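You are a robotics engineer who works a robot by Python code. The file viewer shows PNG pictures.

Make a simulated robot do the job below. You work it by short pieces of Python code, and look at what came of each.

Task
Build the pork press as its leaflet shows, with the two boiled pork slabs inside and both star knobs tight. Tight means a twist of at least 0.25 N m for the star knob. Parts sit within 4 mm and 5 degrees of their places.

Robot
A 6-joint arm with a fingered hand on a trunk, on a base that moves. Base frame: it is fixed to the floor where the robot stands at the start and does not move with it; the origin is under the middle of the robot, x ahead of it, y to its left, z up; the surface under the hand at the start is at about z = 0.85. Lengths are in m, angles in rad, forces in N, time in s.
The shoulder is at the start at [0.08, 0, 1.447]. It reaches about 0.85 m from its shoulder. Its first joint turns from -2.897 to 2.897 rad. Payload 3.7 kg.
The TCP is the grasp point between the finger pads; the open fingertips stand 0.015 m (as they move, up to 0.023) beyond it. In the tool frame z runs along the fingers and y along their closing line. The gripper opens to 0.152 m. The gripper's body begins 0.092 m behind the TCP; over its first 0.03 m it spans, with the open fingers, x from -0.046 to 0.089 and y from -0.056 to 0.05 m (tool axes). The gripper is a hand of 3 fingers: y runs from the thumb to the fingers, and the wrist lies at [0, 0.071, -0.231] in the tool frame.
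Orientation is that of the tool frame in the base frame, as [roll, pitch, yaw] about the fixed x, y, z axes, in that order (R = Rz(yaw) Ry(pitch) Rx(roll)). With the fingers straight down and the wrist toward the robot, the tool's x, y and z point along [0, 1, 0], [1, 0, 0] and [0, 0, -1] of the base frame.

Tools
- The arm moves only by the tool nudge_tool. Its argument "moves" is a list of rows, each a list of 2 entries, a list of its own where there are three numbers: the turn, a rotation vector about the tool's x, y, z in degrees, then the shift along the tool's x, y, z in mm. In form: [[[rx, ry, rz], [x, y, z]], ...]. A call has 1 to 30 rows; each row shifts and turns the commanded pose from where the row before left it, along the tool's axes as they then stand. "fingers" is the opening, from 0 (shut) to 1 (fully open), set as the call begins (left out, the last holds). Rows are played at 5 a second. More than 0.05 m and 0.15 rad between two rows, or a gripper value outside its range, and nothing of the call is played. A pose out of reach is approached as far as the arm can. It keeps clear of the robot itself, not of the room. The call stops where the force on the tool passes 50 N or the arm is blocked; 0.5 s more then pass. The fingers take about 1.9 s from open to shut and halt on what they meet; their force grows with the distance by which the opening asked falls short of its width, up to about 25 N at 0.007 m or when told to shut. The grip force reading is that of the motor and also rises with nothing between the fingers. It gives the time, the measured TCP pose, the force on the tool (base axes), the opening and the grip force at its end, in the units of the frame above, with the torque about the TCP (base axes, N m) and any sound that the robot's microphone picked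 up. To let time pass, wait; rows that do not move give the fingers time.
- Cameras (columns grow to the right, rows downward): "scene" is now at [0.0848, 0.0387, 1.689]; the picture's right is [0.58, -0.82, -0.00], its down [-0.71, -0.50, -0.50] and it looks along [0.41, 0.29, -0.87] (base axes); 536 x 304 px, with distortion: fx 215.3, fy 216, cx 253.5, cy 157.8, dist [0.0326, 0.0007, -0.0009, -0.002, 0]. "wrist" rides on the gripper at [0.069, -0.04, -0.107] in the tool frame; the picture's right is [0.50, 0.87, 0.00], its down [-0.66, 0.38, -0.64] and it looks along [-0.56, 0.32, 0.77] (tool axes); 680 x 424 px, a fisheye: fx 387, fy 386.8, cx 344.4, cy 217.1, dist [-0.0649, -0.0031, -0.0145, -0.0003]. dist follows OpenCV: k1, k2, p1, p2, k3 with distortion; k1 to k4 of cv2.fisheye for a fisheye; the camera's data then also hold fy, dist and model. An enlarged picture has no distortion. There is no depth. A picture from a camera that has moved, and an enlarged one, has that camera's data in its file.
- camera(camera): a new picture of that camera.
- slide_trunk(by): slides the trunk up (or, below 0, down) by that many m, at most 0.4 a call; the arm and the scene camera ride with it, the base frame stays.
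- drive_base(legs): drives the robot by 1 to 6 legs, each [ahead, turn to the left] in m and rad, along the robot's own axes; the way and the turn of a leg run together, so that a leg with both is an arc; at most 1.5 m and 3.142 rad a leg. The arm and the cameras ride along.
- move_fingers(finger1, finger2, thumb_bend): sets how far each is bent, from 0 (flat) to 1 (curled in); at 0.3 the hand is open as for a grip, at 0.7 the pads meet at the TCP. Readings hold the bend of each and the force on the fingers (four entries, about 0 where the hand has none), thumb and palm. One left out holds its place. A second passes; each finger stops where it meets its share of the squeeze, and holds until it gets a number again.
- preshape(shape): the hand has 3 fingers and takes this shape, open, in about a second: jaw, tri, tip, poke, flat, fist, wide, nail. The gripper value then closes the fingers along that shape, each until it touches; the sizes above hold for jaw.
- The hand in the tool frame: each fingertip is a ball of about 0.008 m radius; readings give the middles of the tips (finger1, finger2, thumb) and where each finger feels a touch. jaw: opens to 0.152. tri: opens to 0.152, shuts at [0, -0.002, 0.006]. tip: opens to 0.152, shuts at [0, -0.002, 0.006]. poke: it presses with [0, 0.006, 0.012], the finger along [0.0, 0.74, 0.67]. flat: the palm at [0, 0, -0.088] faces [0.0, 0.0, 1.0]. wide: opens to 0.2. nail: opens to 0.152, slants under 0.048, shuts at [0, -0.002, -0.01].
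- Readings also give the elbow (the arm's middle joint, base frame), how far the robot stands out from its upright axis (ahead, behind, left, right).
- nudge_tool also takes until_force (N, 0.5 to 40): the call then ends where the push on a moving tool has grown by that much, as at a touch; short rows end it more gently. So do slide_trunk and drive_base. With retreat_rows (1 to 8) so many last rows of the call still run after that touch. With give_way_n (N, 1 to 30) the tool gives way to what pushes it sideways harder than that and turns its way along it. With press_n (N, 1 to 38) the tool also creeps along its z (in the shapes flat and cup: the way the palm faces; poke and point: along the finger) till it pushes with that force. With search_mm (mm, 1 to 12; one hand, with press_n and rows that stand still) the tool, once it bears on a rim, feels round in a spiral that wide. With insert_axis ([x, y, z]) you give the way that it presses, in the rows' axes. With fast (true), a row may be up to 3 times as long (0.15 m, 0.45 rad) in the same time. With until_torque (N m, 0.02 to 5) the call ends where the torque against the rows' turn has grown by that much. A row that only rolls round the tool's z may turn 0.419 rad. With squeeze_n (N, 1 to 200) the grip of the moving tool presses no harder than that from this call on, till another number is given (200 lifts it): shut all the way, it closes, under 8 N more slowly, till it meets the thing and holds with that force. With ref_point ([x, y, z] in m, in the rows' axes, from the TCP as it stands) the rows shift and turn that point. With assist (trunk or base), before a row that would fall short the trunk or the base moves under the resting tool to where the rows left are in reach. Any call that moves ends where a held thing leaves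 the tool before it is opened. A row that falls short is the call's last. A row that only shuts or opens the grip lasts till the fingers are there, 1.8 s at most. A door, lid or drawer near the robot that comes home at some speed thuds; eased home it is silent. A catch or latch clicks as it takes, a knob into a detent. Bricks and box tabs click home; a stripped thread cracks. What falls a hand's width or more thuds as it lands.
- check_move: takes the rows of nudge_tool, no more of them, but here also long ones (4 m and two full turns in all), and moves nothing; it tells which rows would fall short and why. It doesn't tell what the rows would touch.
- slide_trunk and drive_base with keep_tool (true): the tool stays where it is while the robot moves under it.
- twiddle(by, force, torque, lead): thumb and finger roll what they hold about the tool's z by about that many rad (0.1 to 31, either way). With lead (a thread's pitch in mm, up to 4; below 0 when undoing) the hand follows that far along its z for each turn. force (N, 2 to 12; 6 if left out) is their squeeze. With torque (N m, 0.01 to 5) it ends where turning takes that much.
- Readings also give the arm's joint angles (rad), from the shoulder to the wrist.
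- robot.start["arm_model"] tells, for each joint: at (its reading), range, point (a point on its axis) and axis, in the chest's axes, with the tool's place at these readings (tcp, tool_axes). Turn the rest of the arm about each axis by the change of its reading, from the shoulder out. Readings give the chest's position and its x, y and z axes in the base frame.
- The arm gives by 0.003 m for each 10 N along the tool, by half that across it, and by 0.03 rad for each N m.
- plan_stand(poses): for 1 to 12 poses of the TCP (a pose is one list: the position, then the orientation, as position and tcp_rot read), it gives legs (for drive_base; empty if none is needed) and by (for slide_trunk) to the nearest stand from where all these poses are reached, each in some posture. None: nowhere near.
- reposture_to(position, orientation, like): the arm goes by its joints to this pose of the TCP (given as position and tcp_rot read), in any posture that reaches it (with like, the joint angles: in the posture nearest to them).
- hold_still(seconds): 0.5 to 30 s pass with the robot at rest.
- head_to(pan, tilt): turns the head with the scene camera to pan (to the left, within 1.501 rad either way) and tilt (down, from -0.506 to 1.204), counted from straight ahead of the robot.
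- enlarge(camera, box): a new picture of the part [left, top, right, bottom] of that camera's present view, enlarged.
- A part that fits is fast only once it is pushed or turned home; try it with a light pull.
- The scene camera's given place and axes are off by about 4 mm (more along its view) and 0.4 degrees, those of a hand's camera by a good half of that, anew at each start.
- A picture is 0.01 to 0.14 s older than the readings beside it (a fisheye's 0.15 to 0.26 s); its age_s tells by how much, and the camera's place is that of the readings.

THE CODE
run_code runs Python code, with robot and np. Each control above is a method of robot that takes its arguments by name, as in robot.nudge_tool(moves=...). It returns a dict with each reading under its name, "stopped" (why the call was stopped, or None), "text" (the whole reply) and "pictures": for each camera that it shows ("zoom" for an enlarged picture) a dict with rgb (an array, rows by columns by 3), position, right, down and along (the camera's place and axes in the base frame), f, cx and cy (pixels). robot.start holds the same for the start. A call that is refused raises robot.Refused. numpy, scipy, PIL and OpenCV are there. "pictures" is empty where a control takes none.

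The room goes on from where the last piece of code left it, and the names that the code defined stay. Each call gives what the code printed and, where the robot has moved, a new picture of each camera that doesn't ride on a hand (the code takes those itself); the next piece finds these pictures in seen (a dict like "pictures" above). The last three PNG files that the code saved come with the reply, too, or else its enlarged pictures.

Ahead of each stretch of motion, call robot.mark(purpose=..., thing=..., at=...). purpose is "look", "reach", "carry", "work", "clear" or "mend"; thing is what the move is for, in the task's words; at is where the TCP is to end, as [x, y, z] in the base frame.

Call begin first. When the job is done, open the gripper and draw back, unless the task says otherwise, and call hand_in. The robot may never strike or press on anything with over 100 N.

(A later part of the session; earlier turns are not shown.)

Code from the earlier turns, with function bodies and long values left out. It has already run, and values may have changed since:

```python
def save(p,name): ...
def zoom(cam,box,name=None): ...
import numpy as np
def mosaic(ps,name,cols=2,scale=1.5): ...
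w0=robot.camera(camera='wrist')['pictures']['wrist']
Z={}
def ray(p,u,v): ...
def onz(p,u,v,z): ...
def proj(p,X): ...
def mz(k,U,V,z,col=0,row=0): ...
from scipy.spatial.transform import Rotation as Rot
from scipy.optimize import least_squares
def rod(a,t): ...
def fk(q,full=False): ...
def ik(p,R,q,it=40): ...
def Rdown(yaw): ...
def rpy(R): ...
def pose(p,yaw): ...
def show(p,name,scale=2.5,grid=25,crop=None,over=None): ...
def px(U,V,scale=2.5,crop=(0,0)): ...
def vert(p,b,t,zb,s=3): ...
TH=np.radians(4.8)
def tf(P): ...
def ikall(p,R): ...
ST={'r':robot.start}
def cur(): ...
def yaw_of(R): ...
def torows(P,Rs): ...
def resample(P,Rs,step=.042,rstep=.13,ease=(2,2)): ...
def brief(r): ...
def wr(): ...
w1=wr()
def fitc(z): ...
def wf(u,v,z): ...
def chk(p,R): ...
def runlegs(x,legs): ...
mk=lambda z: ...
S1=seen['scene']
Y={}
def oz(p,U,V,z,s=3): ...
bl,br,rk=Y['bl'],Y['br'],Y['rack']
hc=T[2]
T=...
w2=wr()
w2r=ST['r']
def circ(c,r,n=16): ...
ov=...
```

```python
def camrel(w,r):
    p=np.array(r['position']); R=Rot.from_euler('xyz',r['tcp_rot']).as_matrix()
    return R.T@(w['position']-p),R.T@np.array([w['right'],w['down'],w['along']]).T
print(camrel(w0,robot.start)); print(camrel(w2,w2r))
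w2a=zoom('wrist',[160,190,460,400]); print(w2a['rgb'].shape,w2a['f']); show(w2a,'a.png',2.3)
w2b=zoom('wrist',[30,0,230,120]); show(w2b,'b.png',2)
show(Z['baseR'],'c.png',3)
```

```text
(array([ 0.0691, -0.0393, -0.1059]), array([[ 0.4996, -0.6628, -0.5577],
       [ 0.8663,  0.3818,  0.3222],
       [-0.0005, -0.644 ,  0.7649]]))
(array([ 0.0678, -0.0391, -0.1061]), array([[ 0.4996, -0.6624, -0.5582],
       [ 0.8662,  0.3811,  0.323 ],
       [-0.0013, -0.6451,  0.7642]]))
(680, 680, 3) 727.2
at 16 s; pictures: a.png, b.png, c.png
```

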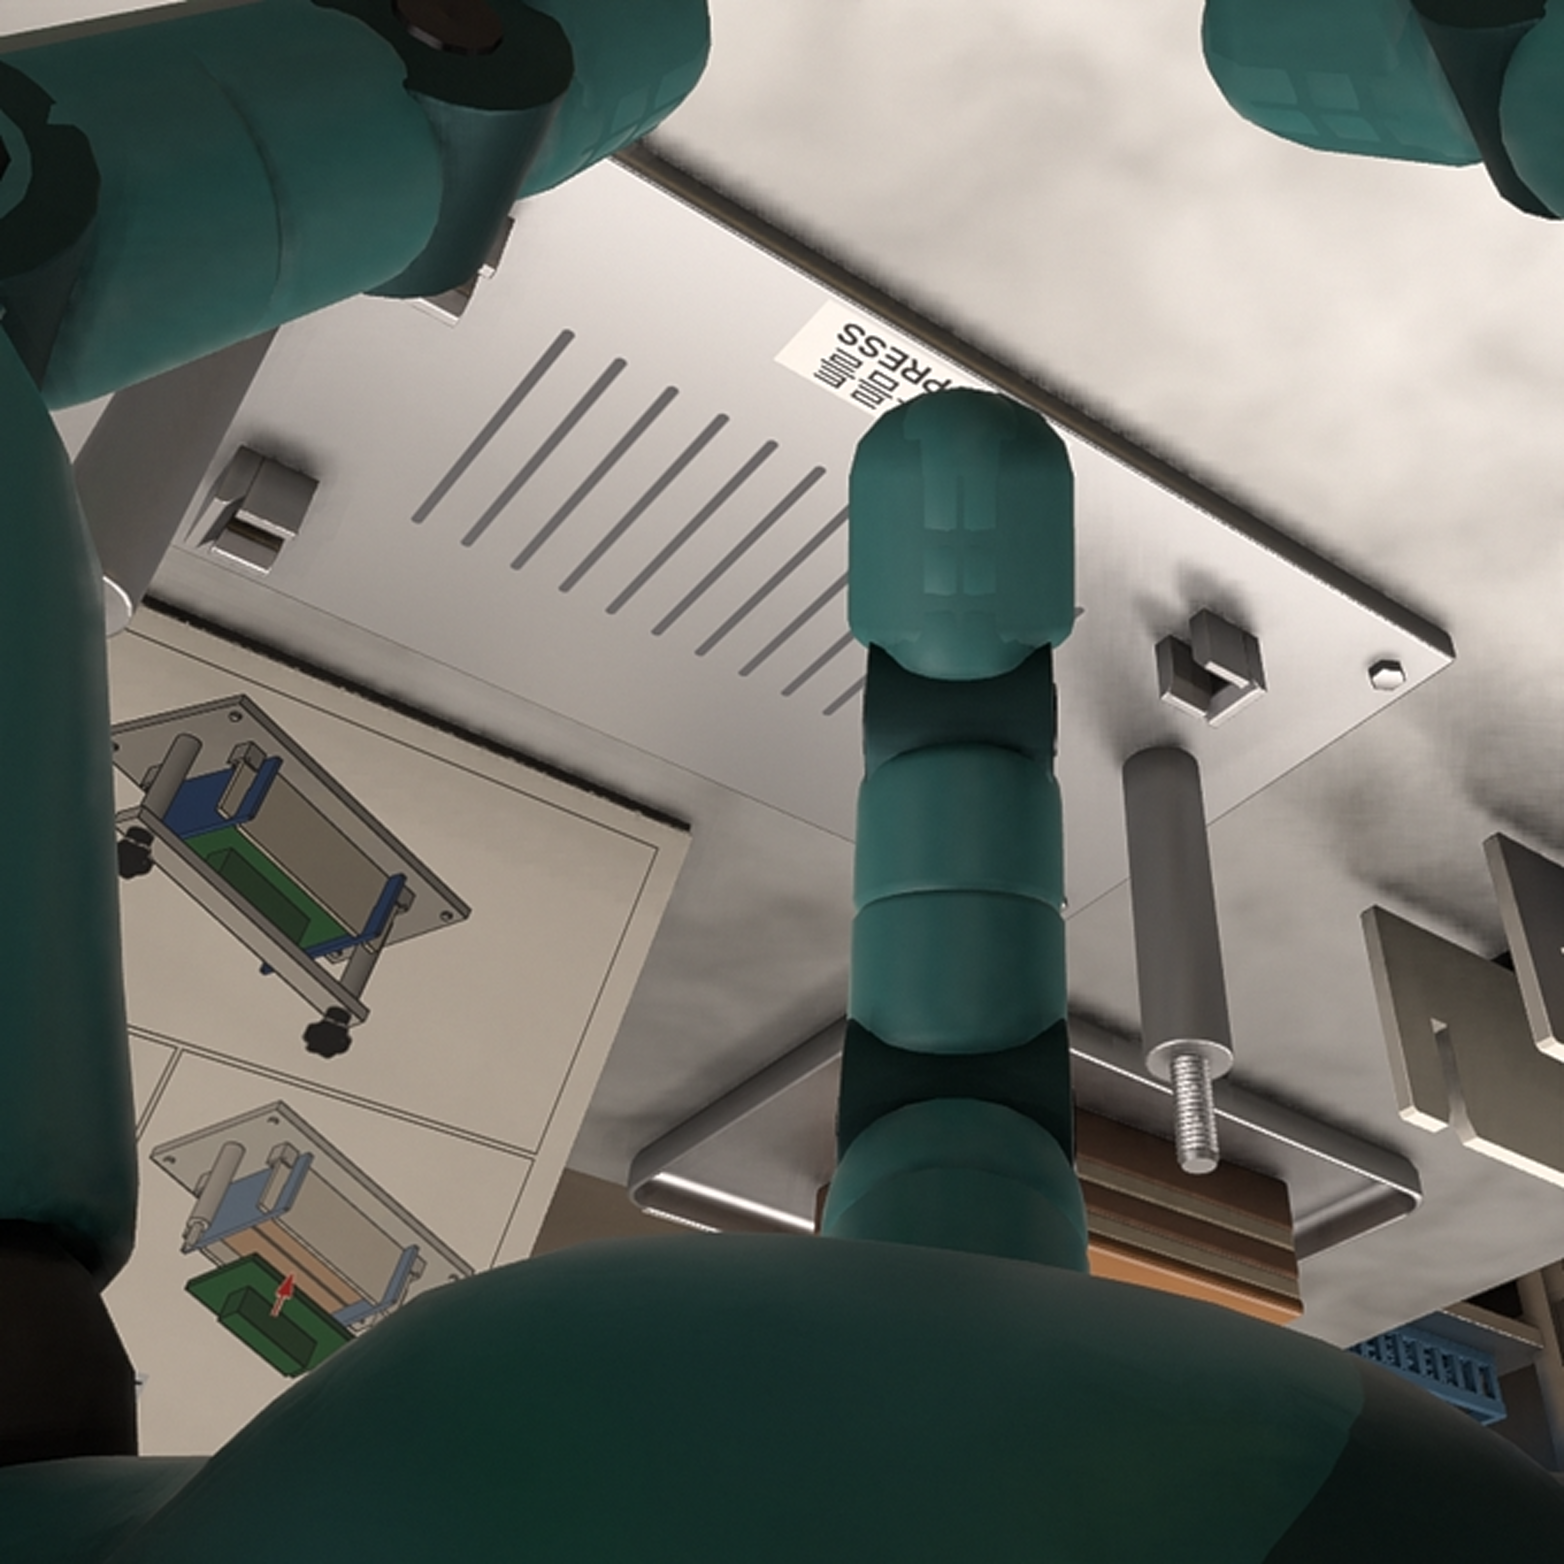

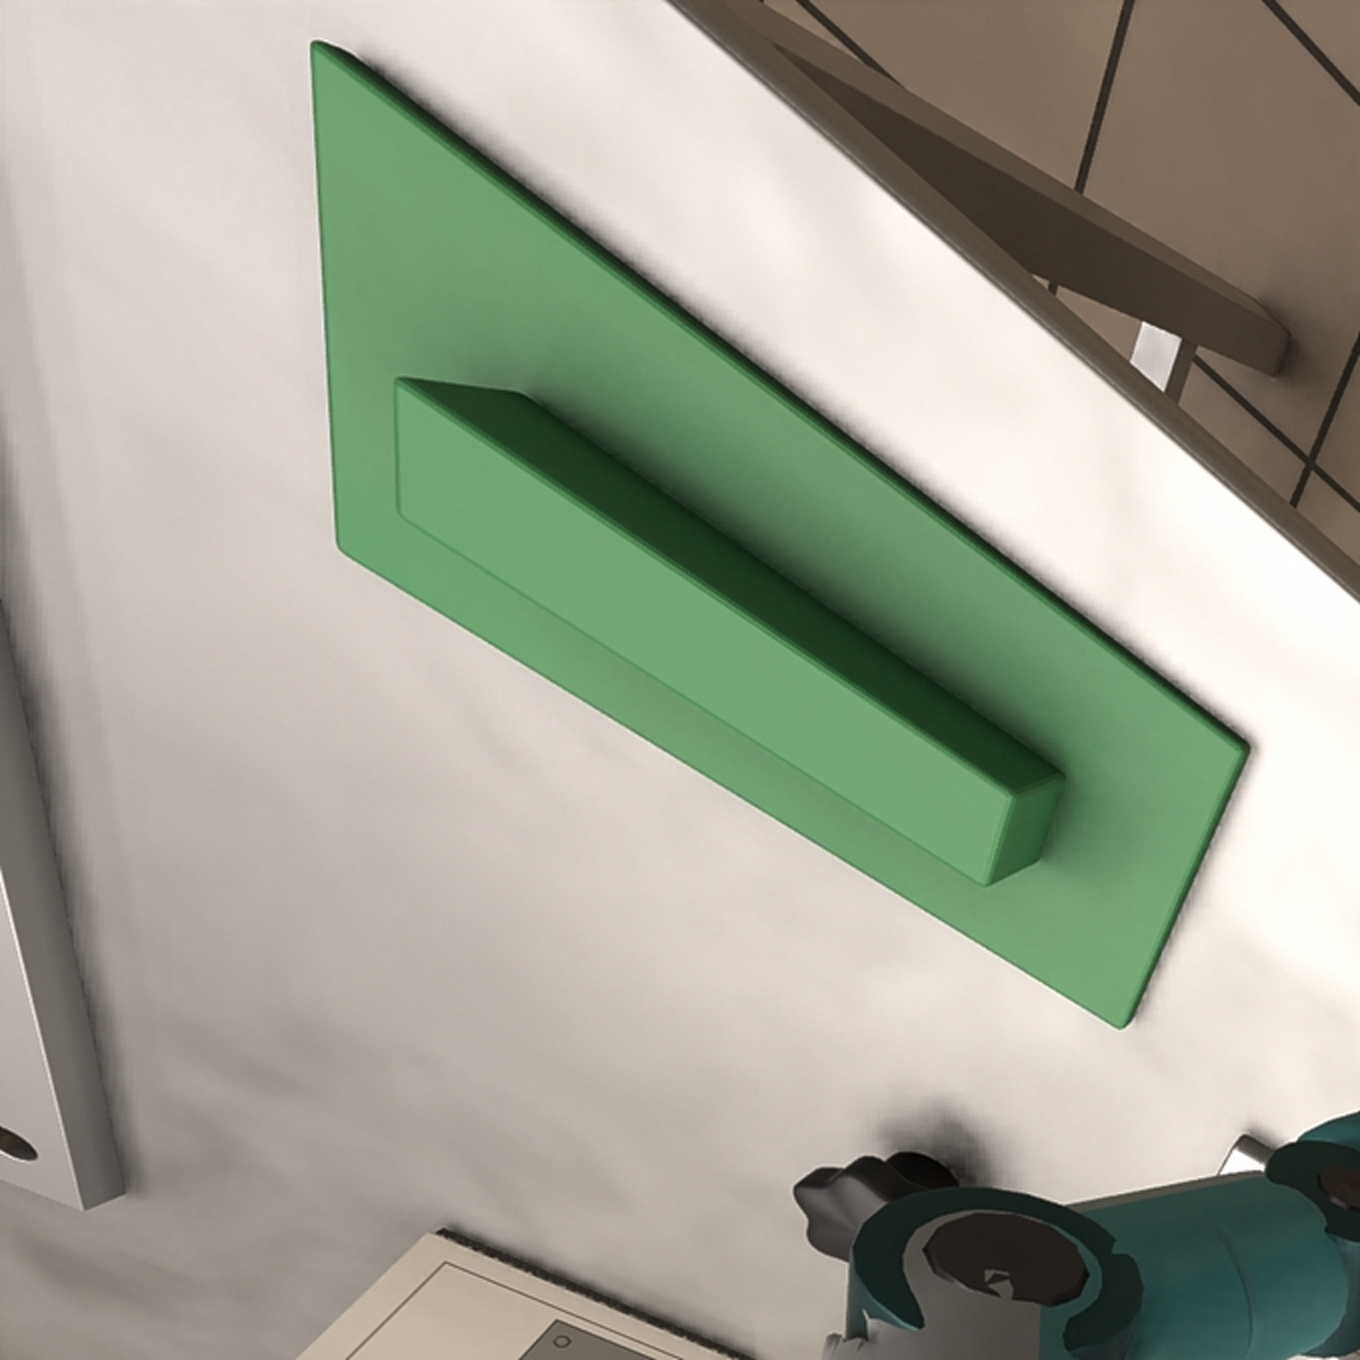

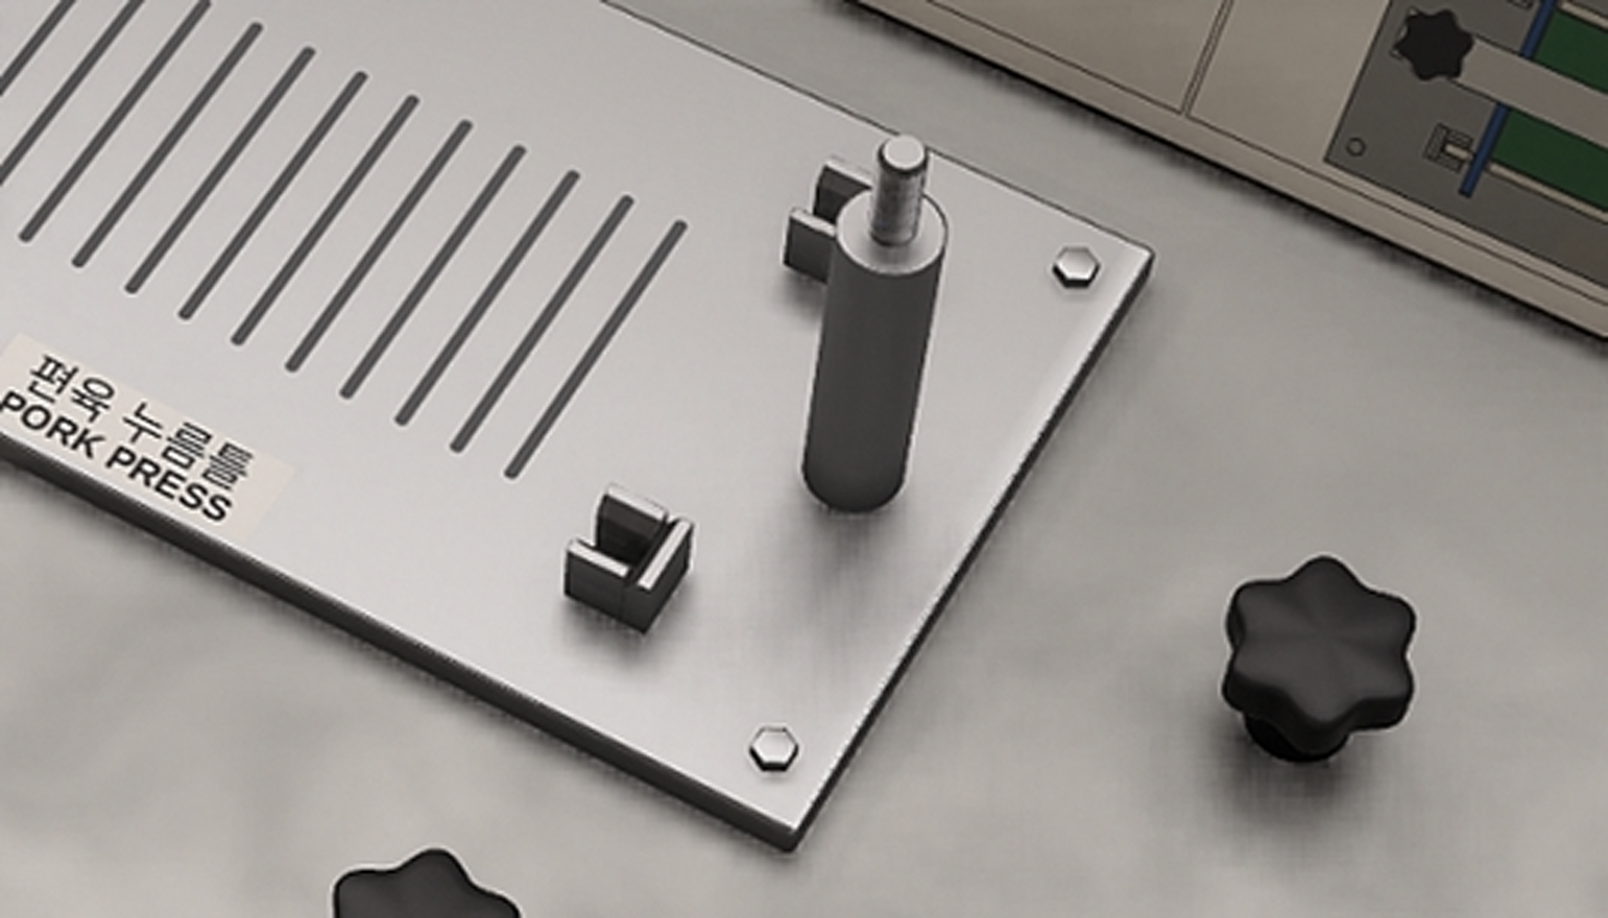

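```python
PAR={}; SIG={}
def par(n,v,s): PAR[n]=float(v); SIG[n]=(float(v),s)
for c,st,sr in(('s',.004,.007),('w',.0025,.0045)):
    for k in range(3): par(f'{c}t{k}',0,st*(1.5 if k==2 else 1)); par(f'{c}r{k}',0,sr)
for n,v,s in[('bx',.579,.05),('by',.415,.05),('bz',.858,.02),('ba',TH,.05),('bu',.071,.01),('bv',.157,.01),('bh',.003,.002),('pv',.139,.01),('ph',.086,.01),('sh',.111,.01),('gu',.038,.01),('gv',.0757,.01),
   ('cuo',.0593,.01),('cuc',.0497,.01),('cvi',.100,.01),('cvo',.12,.01),('wl',.113,.01),('wh',.063,.01),('rz',-.002,.005),('rv',.355,.02),('bl',.071,.01),
   ('L1',.016,.01),('L2',-.035,.01),('B1',-.086,.01),('B2',-.137,.01),('lu',-.145,.02),('lv',-.3,.02),('la',0,.05),('lw',.044,.01),('ll',.086,.01),('lz',0,.003)]: par(n,v,s)
def BW(P,u,v,h):
    c,s=np.cos(P['ba']),np.sin(P['ba']); return np.array([P['bx']+u*c-v*s,P['by']+u*s+v*c,P['bz']+h])
def cal(p,kind,view=None,P=None):
    P=P or PAR
    M=np.array([p['right'],p['down'],p['along']]).T
    U,_,Vt=np.linalg.svd(M); M=U@Vt
    t=np.array([P[f'{kind}t{k}']+P.get(f'{view}t{k}',0) for k in range(3)]); r=np.array([P[f'{kind}r{k}']+P.get(f'{view}r{k}',0) for k in range(3)])
    q=dict(p); q['position']=np.array(p['position'])+M@t; M=M@Rot.from_rotvec(r).as_matrix()
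    q['right'],q['down'],q['along']=M.T; return q
OBS=[]
def addobs(p,kind,view,scale,items,sig=.8):
    if f'{view}t0' not in PAR:
        for k in range(3): par(f'{view}t{k}',0,.0005); par(f'{view}r{k}',0,.001)
    OBS.append((p,kind,view,[f for f,_ in items],np.array([px(*uv,scale) for _,uv in items]),sig))
bolt=lambda a,b:(lambda P:BW(P,a*P['bu'],b*P['bv'],P['bh']))
stud=lambda b:(lambda P:BW(P,0,b*P['pv'],P['sh']))
shld=lambda b:(lambda P:BW(P,0,b*P['pv'],P['ph']))
groo=lambda a,i:(lambda P:BW(P,a*P['gu'],P['gv']*(1-2*i/11),0))   # i=0 left .. 11 right
wall=lambda n,b,top,side=-1:(lambda P:BW(P,P[n]+side*.003,P['rv']+b*(P['wl'] if n[0]=='L' else P['bl']),P['rz']+top*P['wh']))
def lidc(a,b):
    def f(P):
        c,s=np.cos(P['la']),np.sin(P['la']); return BW(P,P['lu']+a*P['lw']*c-b*P['ll']*s,P['lv']+a*P['lw']*s+b*P['ll']*c,P['lz'])
    return f
addobs(bl,'s','v1',3,[(bolt(1,1),(209,164)),(bolt(-1,1),(231,774)),(stud(1),(351,213)),(shld(1),(341,276)),(groo(1,0),(591,308)),(groo(1,11),(1290,308)),(groo(-1,0),(619,631)),(groo(-1,11),(1347,632))])
addobs(br,'s','v1',3,[(bolt(1,-1),(902,168)),(bolt(-1,-1),(1037,777)),(stud(-1),(1081,217)),(shld(-1),(1033,278))])
addobs(rk,'s','v1',3,[(wall(n,b,t),uv) for n,b,t,uv in[('L1',-1,0,(1260,224)),('L1',-1,1,(1256,101)),('L2',-1,0,(1257,419)),('L2',-1,1,(1253,305)),('L1',1,0,(325,223)),('L1',1,1,(258,100)),('L2',1,0,(295,418)),('L2',1,1,(225,304)),('B1',-1,0,(1070,625)),('B1',-1,1,(1052,520)),('B1',1,0,(450,623)),('B1',1,1,(388,519)),('B2',-1,0,(1062,842)),('B2',-1,1,(1042,751)),('B2',1,0,(424,842)),('B2',1,1,(358,750))]])
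addobs(Z['baseL'],'s','v0',3,[(bolt(1,1),(746,210)),(bolt(-1,1),(426,589)),(stud(1),(596,112)),(shld(1),(610,188)),(groo(1,0),(946,428)),(groo(-1,0),(780,638)),(groo(1,11),(1475,677)),(groo(-1,11),(1322,902))],1.2)
addobs(Z['baseR'],'s','v0',3,[(bolt(1,-1),(1076,265)),(bolt(-1,-1),(774,747)),(stud(-1),(903,152)),(shld(-1),(892,232)),(groo(1,11),(681,226)),(groo(-1,11),(511,472))],1.2)
addobs(Z['walls'],'s','v0',3,[(wall(n,b,t),uv) for n,b,t,uv in[('L1',-1,0,(1272,532)),('L1',-1,1,(1229,364)),('L2',-1,0,(1165,652)),('L2',-1,1,(1114,487)),('L1',1,1,(587,71)),('L2',1,1,(466,180)),('B1',-1,0,(930,714)),('B1',-1,1,(869,553)),('B2',-1,0,(814,841)),('B2',-1,1,(743,686)),('B1',1,1,(458,354)),('B2',1,1,(329,475))]],1.3)
addobs(Z['lid'],'s','v0',1.5,[(lidc(1,1),(1048-804,47)),(lidc(-1,1),(953-804,211)),(lidc(-1,-1),(1333-804,410)),(lidc(1,-1),(1419-804,236))],1.5)
addobs(w2a,'w','w2',2.3,[(bolt(-1,1),(1388,679)),(stud(1),(1199,1164)),(shld(1),(1190,1059)),(groo(-1,11),(569,334)),(groo(1,11),(417,518)),(groo(-1,6),(820,471)),(groo(1,6),(657,631)),(groo(1,2),(828,712)),(wall('L1',-1,0),(1376,906)),(wall('L2',-1,0),(1498,834)),(wall('L1',-1,1),(1416,1109))])
addobs(w2b,'w','w2',2,[(lidc(-1,-1),(310,40)),(lidc(1,-1),(338,549)),(lidc(1,1),(1124,1031)),(lidc(-1,1),(1249,750))],1.5)
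def pproj(p,X):
    if p.get('dist') is not None: return proj(p,X)
    X=np.asarray(X)-p['position']; zc=X@p['along']
    return np.c_[X@p['right']/zc*p['f']+p['cx'],X@p['down']/zc*p['f']+p['cy']]
EXTRA=[]
def solve(verbose=True):
    names=list(PAR)
    def res(x,split=False):
        P=dict(zip(names,x)); out=[]
        for p,kind,view,fs,uv,sig in OBS:
            out.append(((pproj(cal(p,kind,view,P),np.array([f(P) for f in fs]))-uv)/sig).ravel())
        if split: return out
        out.append(np.array([(P[n]-SIG[n][0])/SIG[n][1] for n in names]))
        for f in EXTRA: out.append(np.atleast_1d(f(P)))
        return np.concatenate(out)
    s=least_squares(res,[PAR[n] for n in names],x_scale=[SIG[n][1] for n in names],loss='soft_l1',f_scale=2)
    PAR.update(zip(names,s.x)); sd=np.sqrt(np.diag(np.linalg.inv(s.jac.T@s.jac)))
    if verbose:
        print('rms',[(o[2],round(float(np.sqrt((r**2).mean())),2)) for o,r in zip(OBS,res(s.x,True))])
        print(', '.join(f'{n}={PAR[n]*1000:.1f}({d*1000:.1f})' for n,d in zip(names,sd) if not(len(n)>3 and n[-2] in 'tr' and n[-1] in '012')))
    return s
s=solve()
```

```text
rms [('v1', 0.56), ('v1', 0.48), ('v1', 0.22), ('v0', 0.18), ('v0', 0.25), ('v0', 0.37), ('v0', 0.7), ('w2', 0.29), ('w2', 0.42)]
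st0=5.6(3.3), sr0=-5.3(2.0), st1=-1.3(2.5), sr1=2.2(2.0), st2=7.4(4.6), sr2=1.6(2.9), wt0=4.4(2.7), wr0=-1.5(3.1), wt1=0.1(2.2), wr1=2.0(2.9), wt2=-1.9(3.1), wr2=-1.3(2.7), bx=577.1(2.2), by=403.3(2.4), bz=859.7(3.3), ba=84.0(3.3), bu=70.0(0.4), bv=155.0(0.7), bh=3.0(0.5), pv=137.2(0.6), ph=85.8(0.6), sh=111.1(0.7), gu=37.3(0.2), gv=74.8(0.4), cuo=59.3(10.0), cuc=49.7(10.0), cvi=100.0(10.0), cvo=120.0(10.0), wl=111.7(0.5), wh=64.2(0.5), rz=-0.6(0.7), rv=350.3(1.5), bl=70.0(0.4), L1=14.8(0.5), L2=-35.1(0.5), B1=-85.0(0.6), B2=-135.1(0.7), lu=-141.3(1.2), lv=-294.3(1.3), la=3.7(3.4), lw=44.0(0.4), ll=86.6(0.5), lz=-2.4(1.8)
at 16 s; pictures: none, as the robot has not moved
```

```python
TH=PAR['ba']; BC=np.array([PAR['bx'],PAR['by']])
CT=np.array([0.0686,-0.0396,-0.1065]); 
CM=np.array([[.5,-.6634,-.5567],[.866,.383,.3214],[0,-.6428,.766]])
def toolcam(w):
    q=dict(w); q['position']=CT; q['right'],q['down'],q['along']=CM.T; return cal(q,'w')
for w,r_,nm,pts in[(w1,.031,'r31',dict(L=[(450,285),(245,345),(562,275),(500,220),(400,270),(178,345),(230,300)],R=[(925,252),(1082,350),(787,283),(860,218),(978,245),(1158,340),(1110,302)]))]:
    c=toolcam(w)
    print(pproj(c,np.array([[.027,.0155,.006],[0,-.031,.006],[-.027,.0155,.006]]))*2)
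    for side,e in(('R',np.array([.866,.5,0])),('L',np.array([0,-1.,0]))):
        n=np.cross([0,0,1.],e); n*=np.sign(n@CT)
        for k,(u,v) in enumerate(pts[side]):
            o,d=ray(c,*px(u,v,2)); off=.009 if k<2 else 0
            X=o+d*(off-o@n)/(d@n); print(side,k,'r %.4f z %.4f'%(X@e,X[2]))
```

```text
[[819.302  294.6917]
 [506.4473 296.3918]
 [665.4057 491.9655]]
R 0 r 0.0500 z -0.0102
R 1 r 0.0611 z -0.0432
R 2 r 0.0259 z 0.0150
R 3 r 0.0432 z 0.0265
R 4 r 0.0595 z 0.0002
R 5 r 0.0737 z -0.0376
R 6 r 0.0714 z -0.0267
L 0 r 0.0404 z -0.0117
L 1 r 0.0605 z -0.0413
L 2 r 0.0226 z 0.0213
L 3 r 0.0383 z 0.0313
L 4 r 0.0499 z 0.0001
L 5 r 0.0726 z -0.0374
L 6 r 0.0706 z -0.0246
at 16 s; pictures: none, as the robot has not moved
```

```python
CT=np.array([0.0693,-0.04,-0.1068])
def tcp_from(w):
    M=np.array([w['right'],w['down'],w['along']]).T; R=M@np.linalg.inv(CM); U,_,Vt=np.linalg.svd(R); R=U@Vt
    return np.array(w['position'])-R@CT,R
def symm(P):
    q=dict(w1); q['position']=CT; q['right'],q['down'],q['along']=CM.T
    uv=pproj(cal(q,'w',None,P),np.array([[.027,.0155,.006],[0,-.031,.006],[-.027,.0155,.006]]))
    return np.array([(uv[2,0]-337.3)/2,((uv[0,0]+uv[1,0])/2-337.3)/2.5,(uv[0,1]-uv[1,1])/1.5])
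EXTRA.append(symm); solve()
TH=PAR['ba']; BC=np.array([PAR['bx'],PAR['by']])
def Rt(yaw): return Rdown(yaw+np.degrees(TH))
def bez(C,n=60):
    from math import comb
    C=np.array(C); m=len(C)-1; t=np.linspace(0,1,n)[:,None]
    return sum(comb(m,i)*t**i*(1-t)**(m-i)*C[i] for i in range(m+1))
def blend(Wp,rad=.04,n=12):
    Wp=[np.array(w,float) for w in Wp]; out=[Wp[0]]
    rads=rad if hasattr(rad,'__len__') else [rad]*(len(Wp)-2)
    for a,b,c,rd in zip(Wp[:-2],Wp[1:-1],Wp[2:],rads):
        d1=min(rd,np.linalg.norm(b-a)*.5 if a is not Wp[0] else np.linalg.norm(b-a)); d2=min(rd,np.linalg.norm(c-b)*.5 if c is not Wp[-1] else np.linalg.norm(c-b))
        out+=list(bez([b+(a-b)/np.linalg.norm(a-b)*d1,b,b+(c-b)/np.linalg.norm(c-b)*d2],n))
    out.append(Wp[-1]); out=np.array(out)
    s=np.r_[0,np.cumsum(np.linalg.norm(np.diff(out,axis=0),axis=1)+1e-9)]; ss=np.linspace(0,s[-1],120)
    return np.array([np.interp(ss,s,out[:,k]) for k in range(3)]).T
CMD={}
def actual():
    w=wr(); return tcp_from(w)+(w,)
def sync():
    p,R,_=actual(); CMD['p'],CMD['R']=p,R
def plan(Wp,R1=None,rad=.04,turn=(0,1),step=.042,rstep=.13,ease=(2,2),check=True):
    p0,R0=CMD['p'],CMD['R']; R1=R0 if R1 is None else R1
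    P=blend([p0]+list(Wp),rad); t=np.clip((np.linspace(0,1,len(P))-turn[0])/(turn[1]-turn[0]),0,1)
    rv=Rot.from_matrix(R0.T@R1).as_rotvec(); Rs=[R0@Rot.from_rotvec(rv*k).as_matrix() for k in t]
    P,Rs=resample(P,Rs,step,rstep,ease); rows=torows(P,Rs)
    pl=dict(rows=rows,P=P,Rs=Rs)
    if check: print(len(rows),'rows:',robot.check_move(moves=rows[:30])['text'].split('\nfingertips')[0])
    return pl
def run(pl,**kw):
    r=brief(robot.nudge_tool(moves=pl['rows'],**kw))
    p,R,w=actual(); ST['w']=w; ST['p'],ST['R']=p,R
    if r['stopped']: CMD['p'],CMD['R']=p,R
    else: CMD['p'],CMD['R']=pl['P'][-1],pl['Rs'][-1]
    print('   true uvz',tf(p),'yaw %.2f'%(yaw_of(R)-np.degrees(TH)),'| minus cmd mm',(tf(p)-tf(CMD['p']))*1000,'deg',np.degrees(Rot.from_matrix(R@CMD['R'].T).as_rotvec()).round(2))
    return r
sync(); print(tf(CMD['p']),yaw_of(CMD['R']))
goal=wf(PAR['L1']+.0037,PAR['rv'],.962)
pl=plan([wf(-.02,.24,1.02),goal],Rt(120),rad=.12)
print(np.array([tf(p) for p in pl['P']]))
```

```text
rms [('v1', 0.56), ('v1', 0.47), ('v1', 0.22), ('v0', 0.18), ('v0', 0.26), ('v0', 0.37), ('v0', 0.7), ('w2', 0.29), ('w2', 0.42)]
st0=7.6(2.2), sr0=-5.1(2.0), st1=-1.7(2.5), sr1=1.9(2.0), st2=8.7(4.3), sr2=0.9(2.8), wt0=2.5(0.7), wr0=-1.6(3.1), wt1=0.2(2.2), wr1=2.4(2.9), wt2=-1.8(3.2), wr2=-2.0(2.6), bx=578.0(1.8), by=401.9(1.6), bz=860.2(3.3), ba=84.8(3.1), bu=69.9(0.3), bv=154.8(0.6), bh=3.0(0.5), pv=137.0(0.5), ph=85.7(0.6), sh=110.9(0.6), gu=37.2(0.2), gv=74.7(0.3), cuo=59.3(10.0), cuc=49.7(10.0), cvi=100.0(10.0), cvo=120.0(10.0), wl=111.5(0.5), wh=64.1(0.5), rz=-0.6(0.7), rv=349.7(1.3), bl=69.9(0.3), L1=14.8(0.5), L2=-35.1(0.5), B1=-84.9(0.5), B2=-134.9(0.7), lu=-141.1(1.1), lv=-293.8(1.1), la=3.7(3.4), lw=43.9(0.4), ll=86.4(0.5), lz=-2.4(1.8)
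[-0.215  -0.1008  1.0403] 103.12667972163189
15 rows: every row is in reach
[[-0.215  -0.1008  1.0403]
 [-0.2084 -0.0893  1.0397]
 [-0.1952 -0.0662  1.0383]
 [-0.1754 -0.0316  1.0362]
 [-0.1556  0.0031  1.0341]
 [-0.1358  0.0377  1.0321]
 [-0.116   0.0723  1.03  ]
 [-0.0961  0.1069  1.0279]
 [-0.0764  0.1415  1.0258]
 [-0.0573  0.1764  1.0219]
 [-0.0393  0.2114  1.0154]
 [-0.0227  0.2465  1.006 ]
 [-0.0075  0.2814  0.9938]
 [ 0.0062  0.3158  0.9791]
 [ 0.0146  0.3385  0.9679]
 [ 0.0185  0.3497  0.962 ]]
at 16 s; pictures: scene
```

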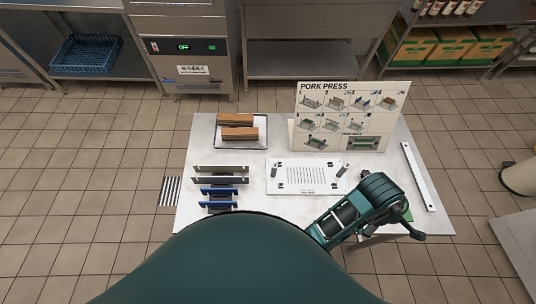

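```python
robot.mark(purpose='reach',thing='far long wall',at=goal.tolist())
r=run(pl,fingers=0.21); print(r['fingertips'])
def boxseg(c,half,R=np.eye(3)):
    V=np.array([[a,b,d] for a in(-1,1) for b in(-1,1) for d in(-1,1)])*half@R.T+c
    return [V[[i,j]] for i in range(8) for j in range(i+1,8) if bin(i^j).count('1')==1]
def Rz(a): return Rot.from_euler('z',a).as_matrix()
def rackwall(n):
    P=PAR; return boxseg(BW(P,P[n],P['rv'],P['rz']+P['wh']/2),[.003,P['wl'] if n[0]=='L' else P['bl'],P['wh']/2],Rz(P['ba']))
w3=ST['w']; show(cal(w3,'w'),'a.png',2.3,over=sum([rackwall(n) for n in('L1','L2','B1')],[]))
w3a=zoom('wrist',[230,150,530,400]); show(w3a,'b.png',2.3)
```

```text
t 19.3 stop: None | p [0.5654 0.754  0.9623] yaw 124.9 zax [-0.0031 -0.0078 -1.    ] | F [-0.2, -1.0, 0.4] T [0.01, -0.01, 0.0] gap 0.0312 grip 0.0
   q [-0.447, 0.415, 0.0, 1.456, -0.714, -1.756, -1.827] chest [0.0747, 0.5868, 1.4459] ff [0.1, 0.0, 0.1, 0.0, 0.0, 0.0]
    joints allow a turn about the tool's z of: [0.524, -1.222]
   true uvz [0.0162 0.3528 0.9631] yaw 119.99 | minus cmd mm [-2.3572  3.0248  1.1216] deg [-0.23  0.15 -0.01]
[[0.0214, 0.0119, 0.0064], [-0.0217, 0.0127, 0.006], [0.0002, -0.0239, 0.0051]]
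at 19 s; pictures: scene, a.png, b.png
```

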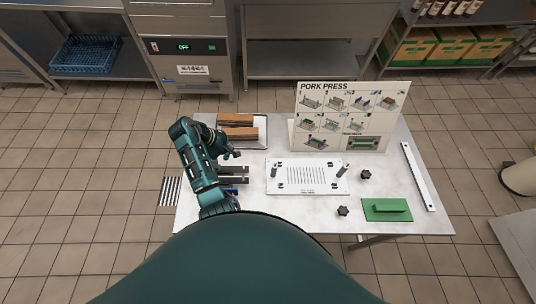

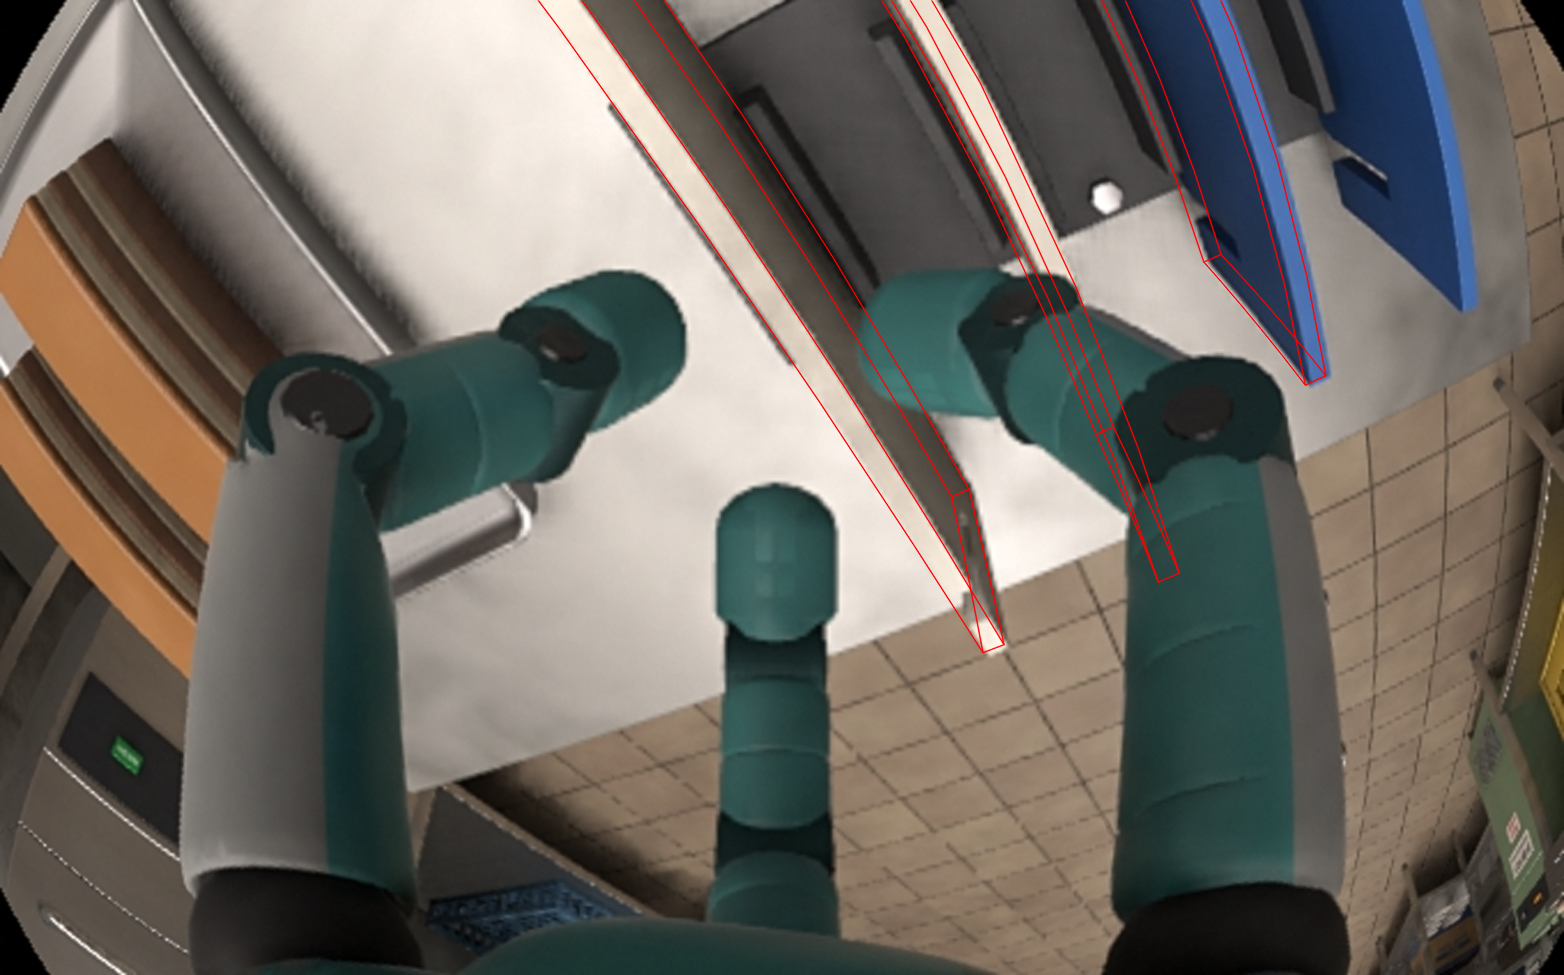

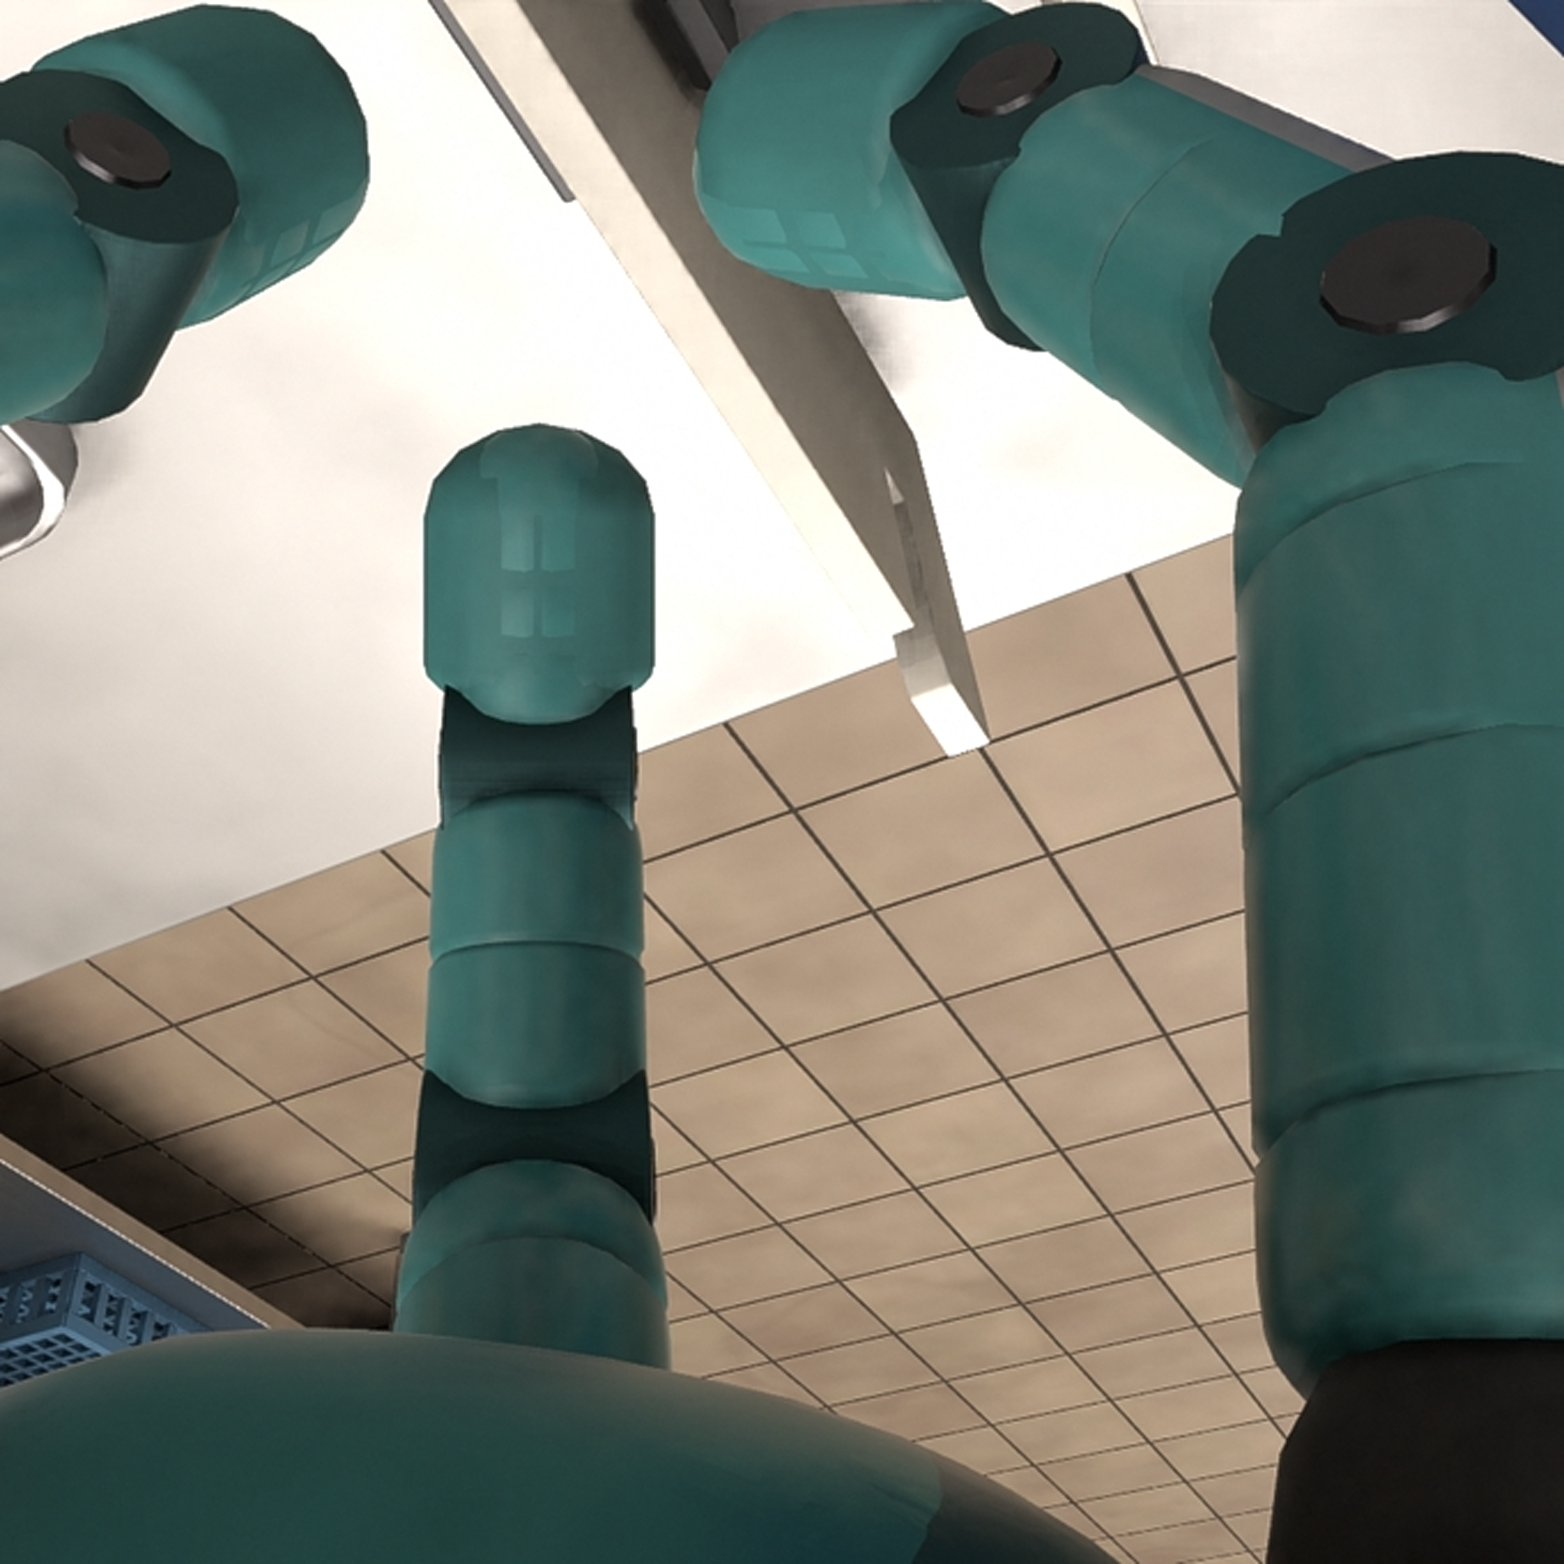

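```python
w3b=zoom('wrist',[450,10,660,200]); show(w3b,'a.png',2)
w3c=zoom('wrist',[200,0,480,120]); show(w3c,'b.png',2)
w3d=zoom('wrist',[0,20,160,260]); show(w3d,'c.png',2)
```

```text
at 19 s; pictures: a.png, b.png, c.png
```

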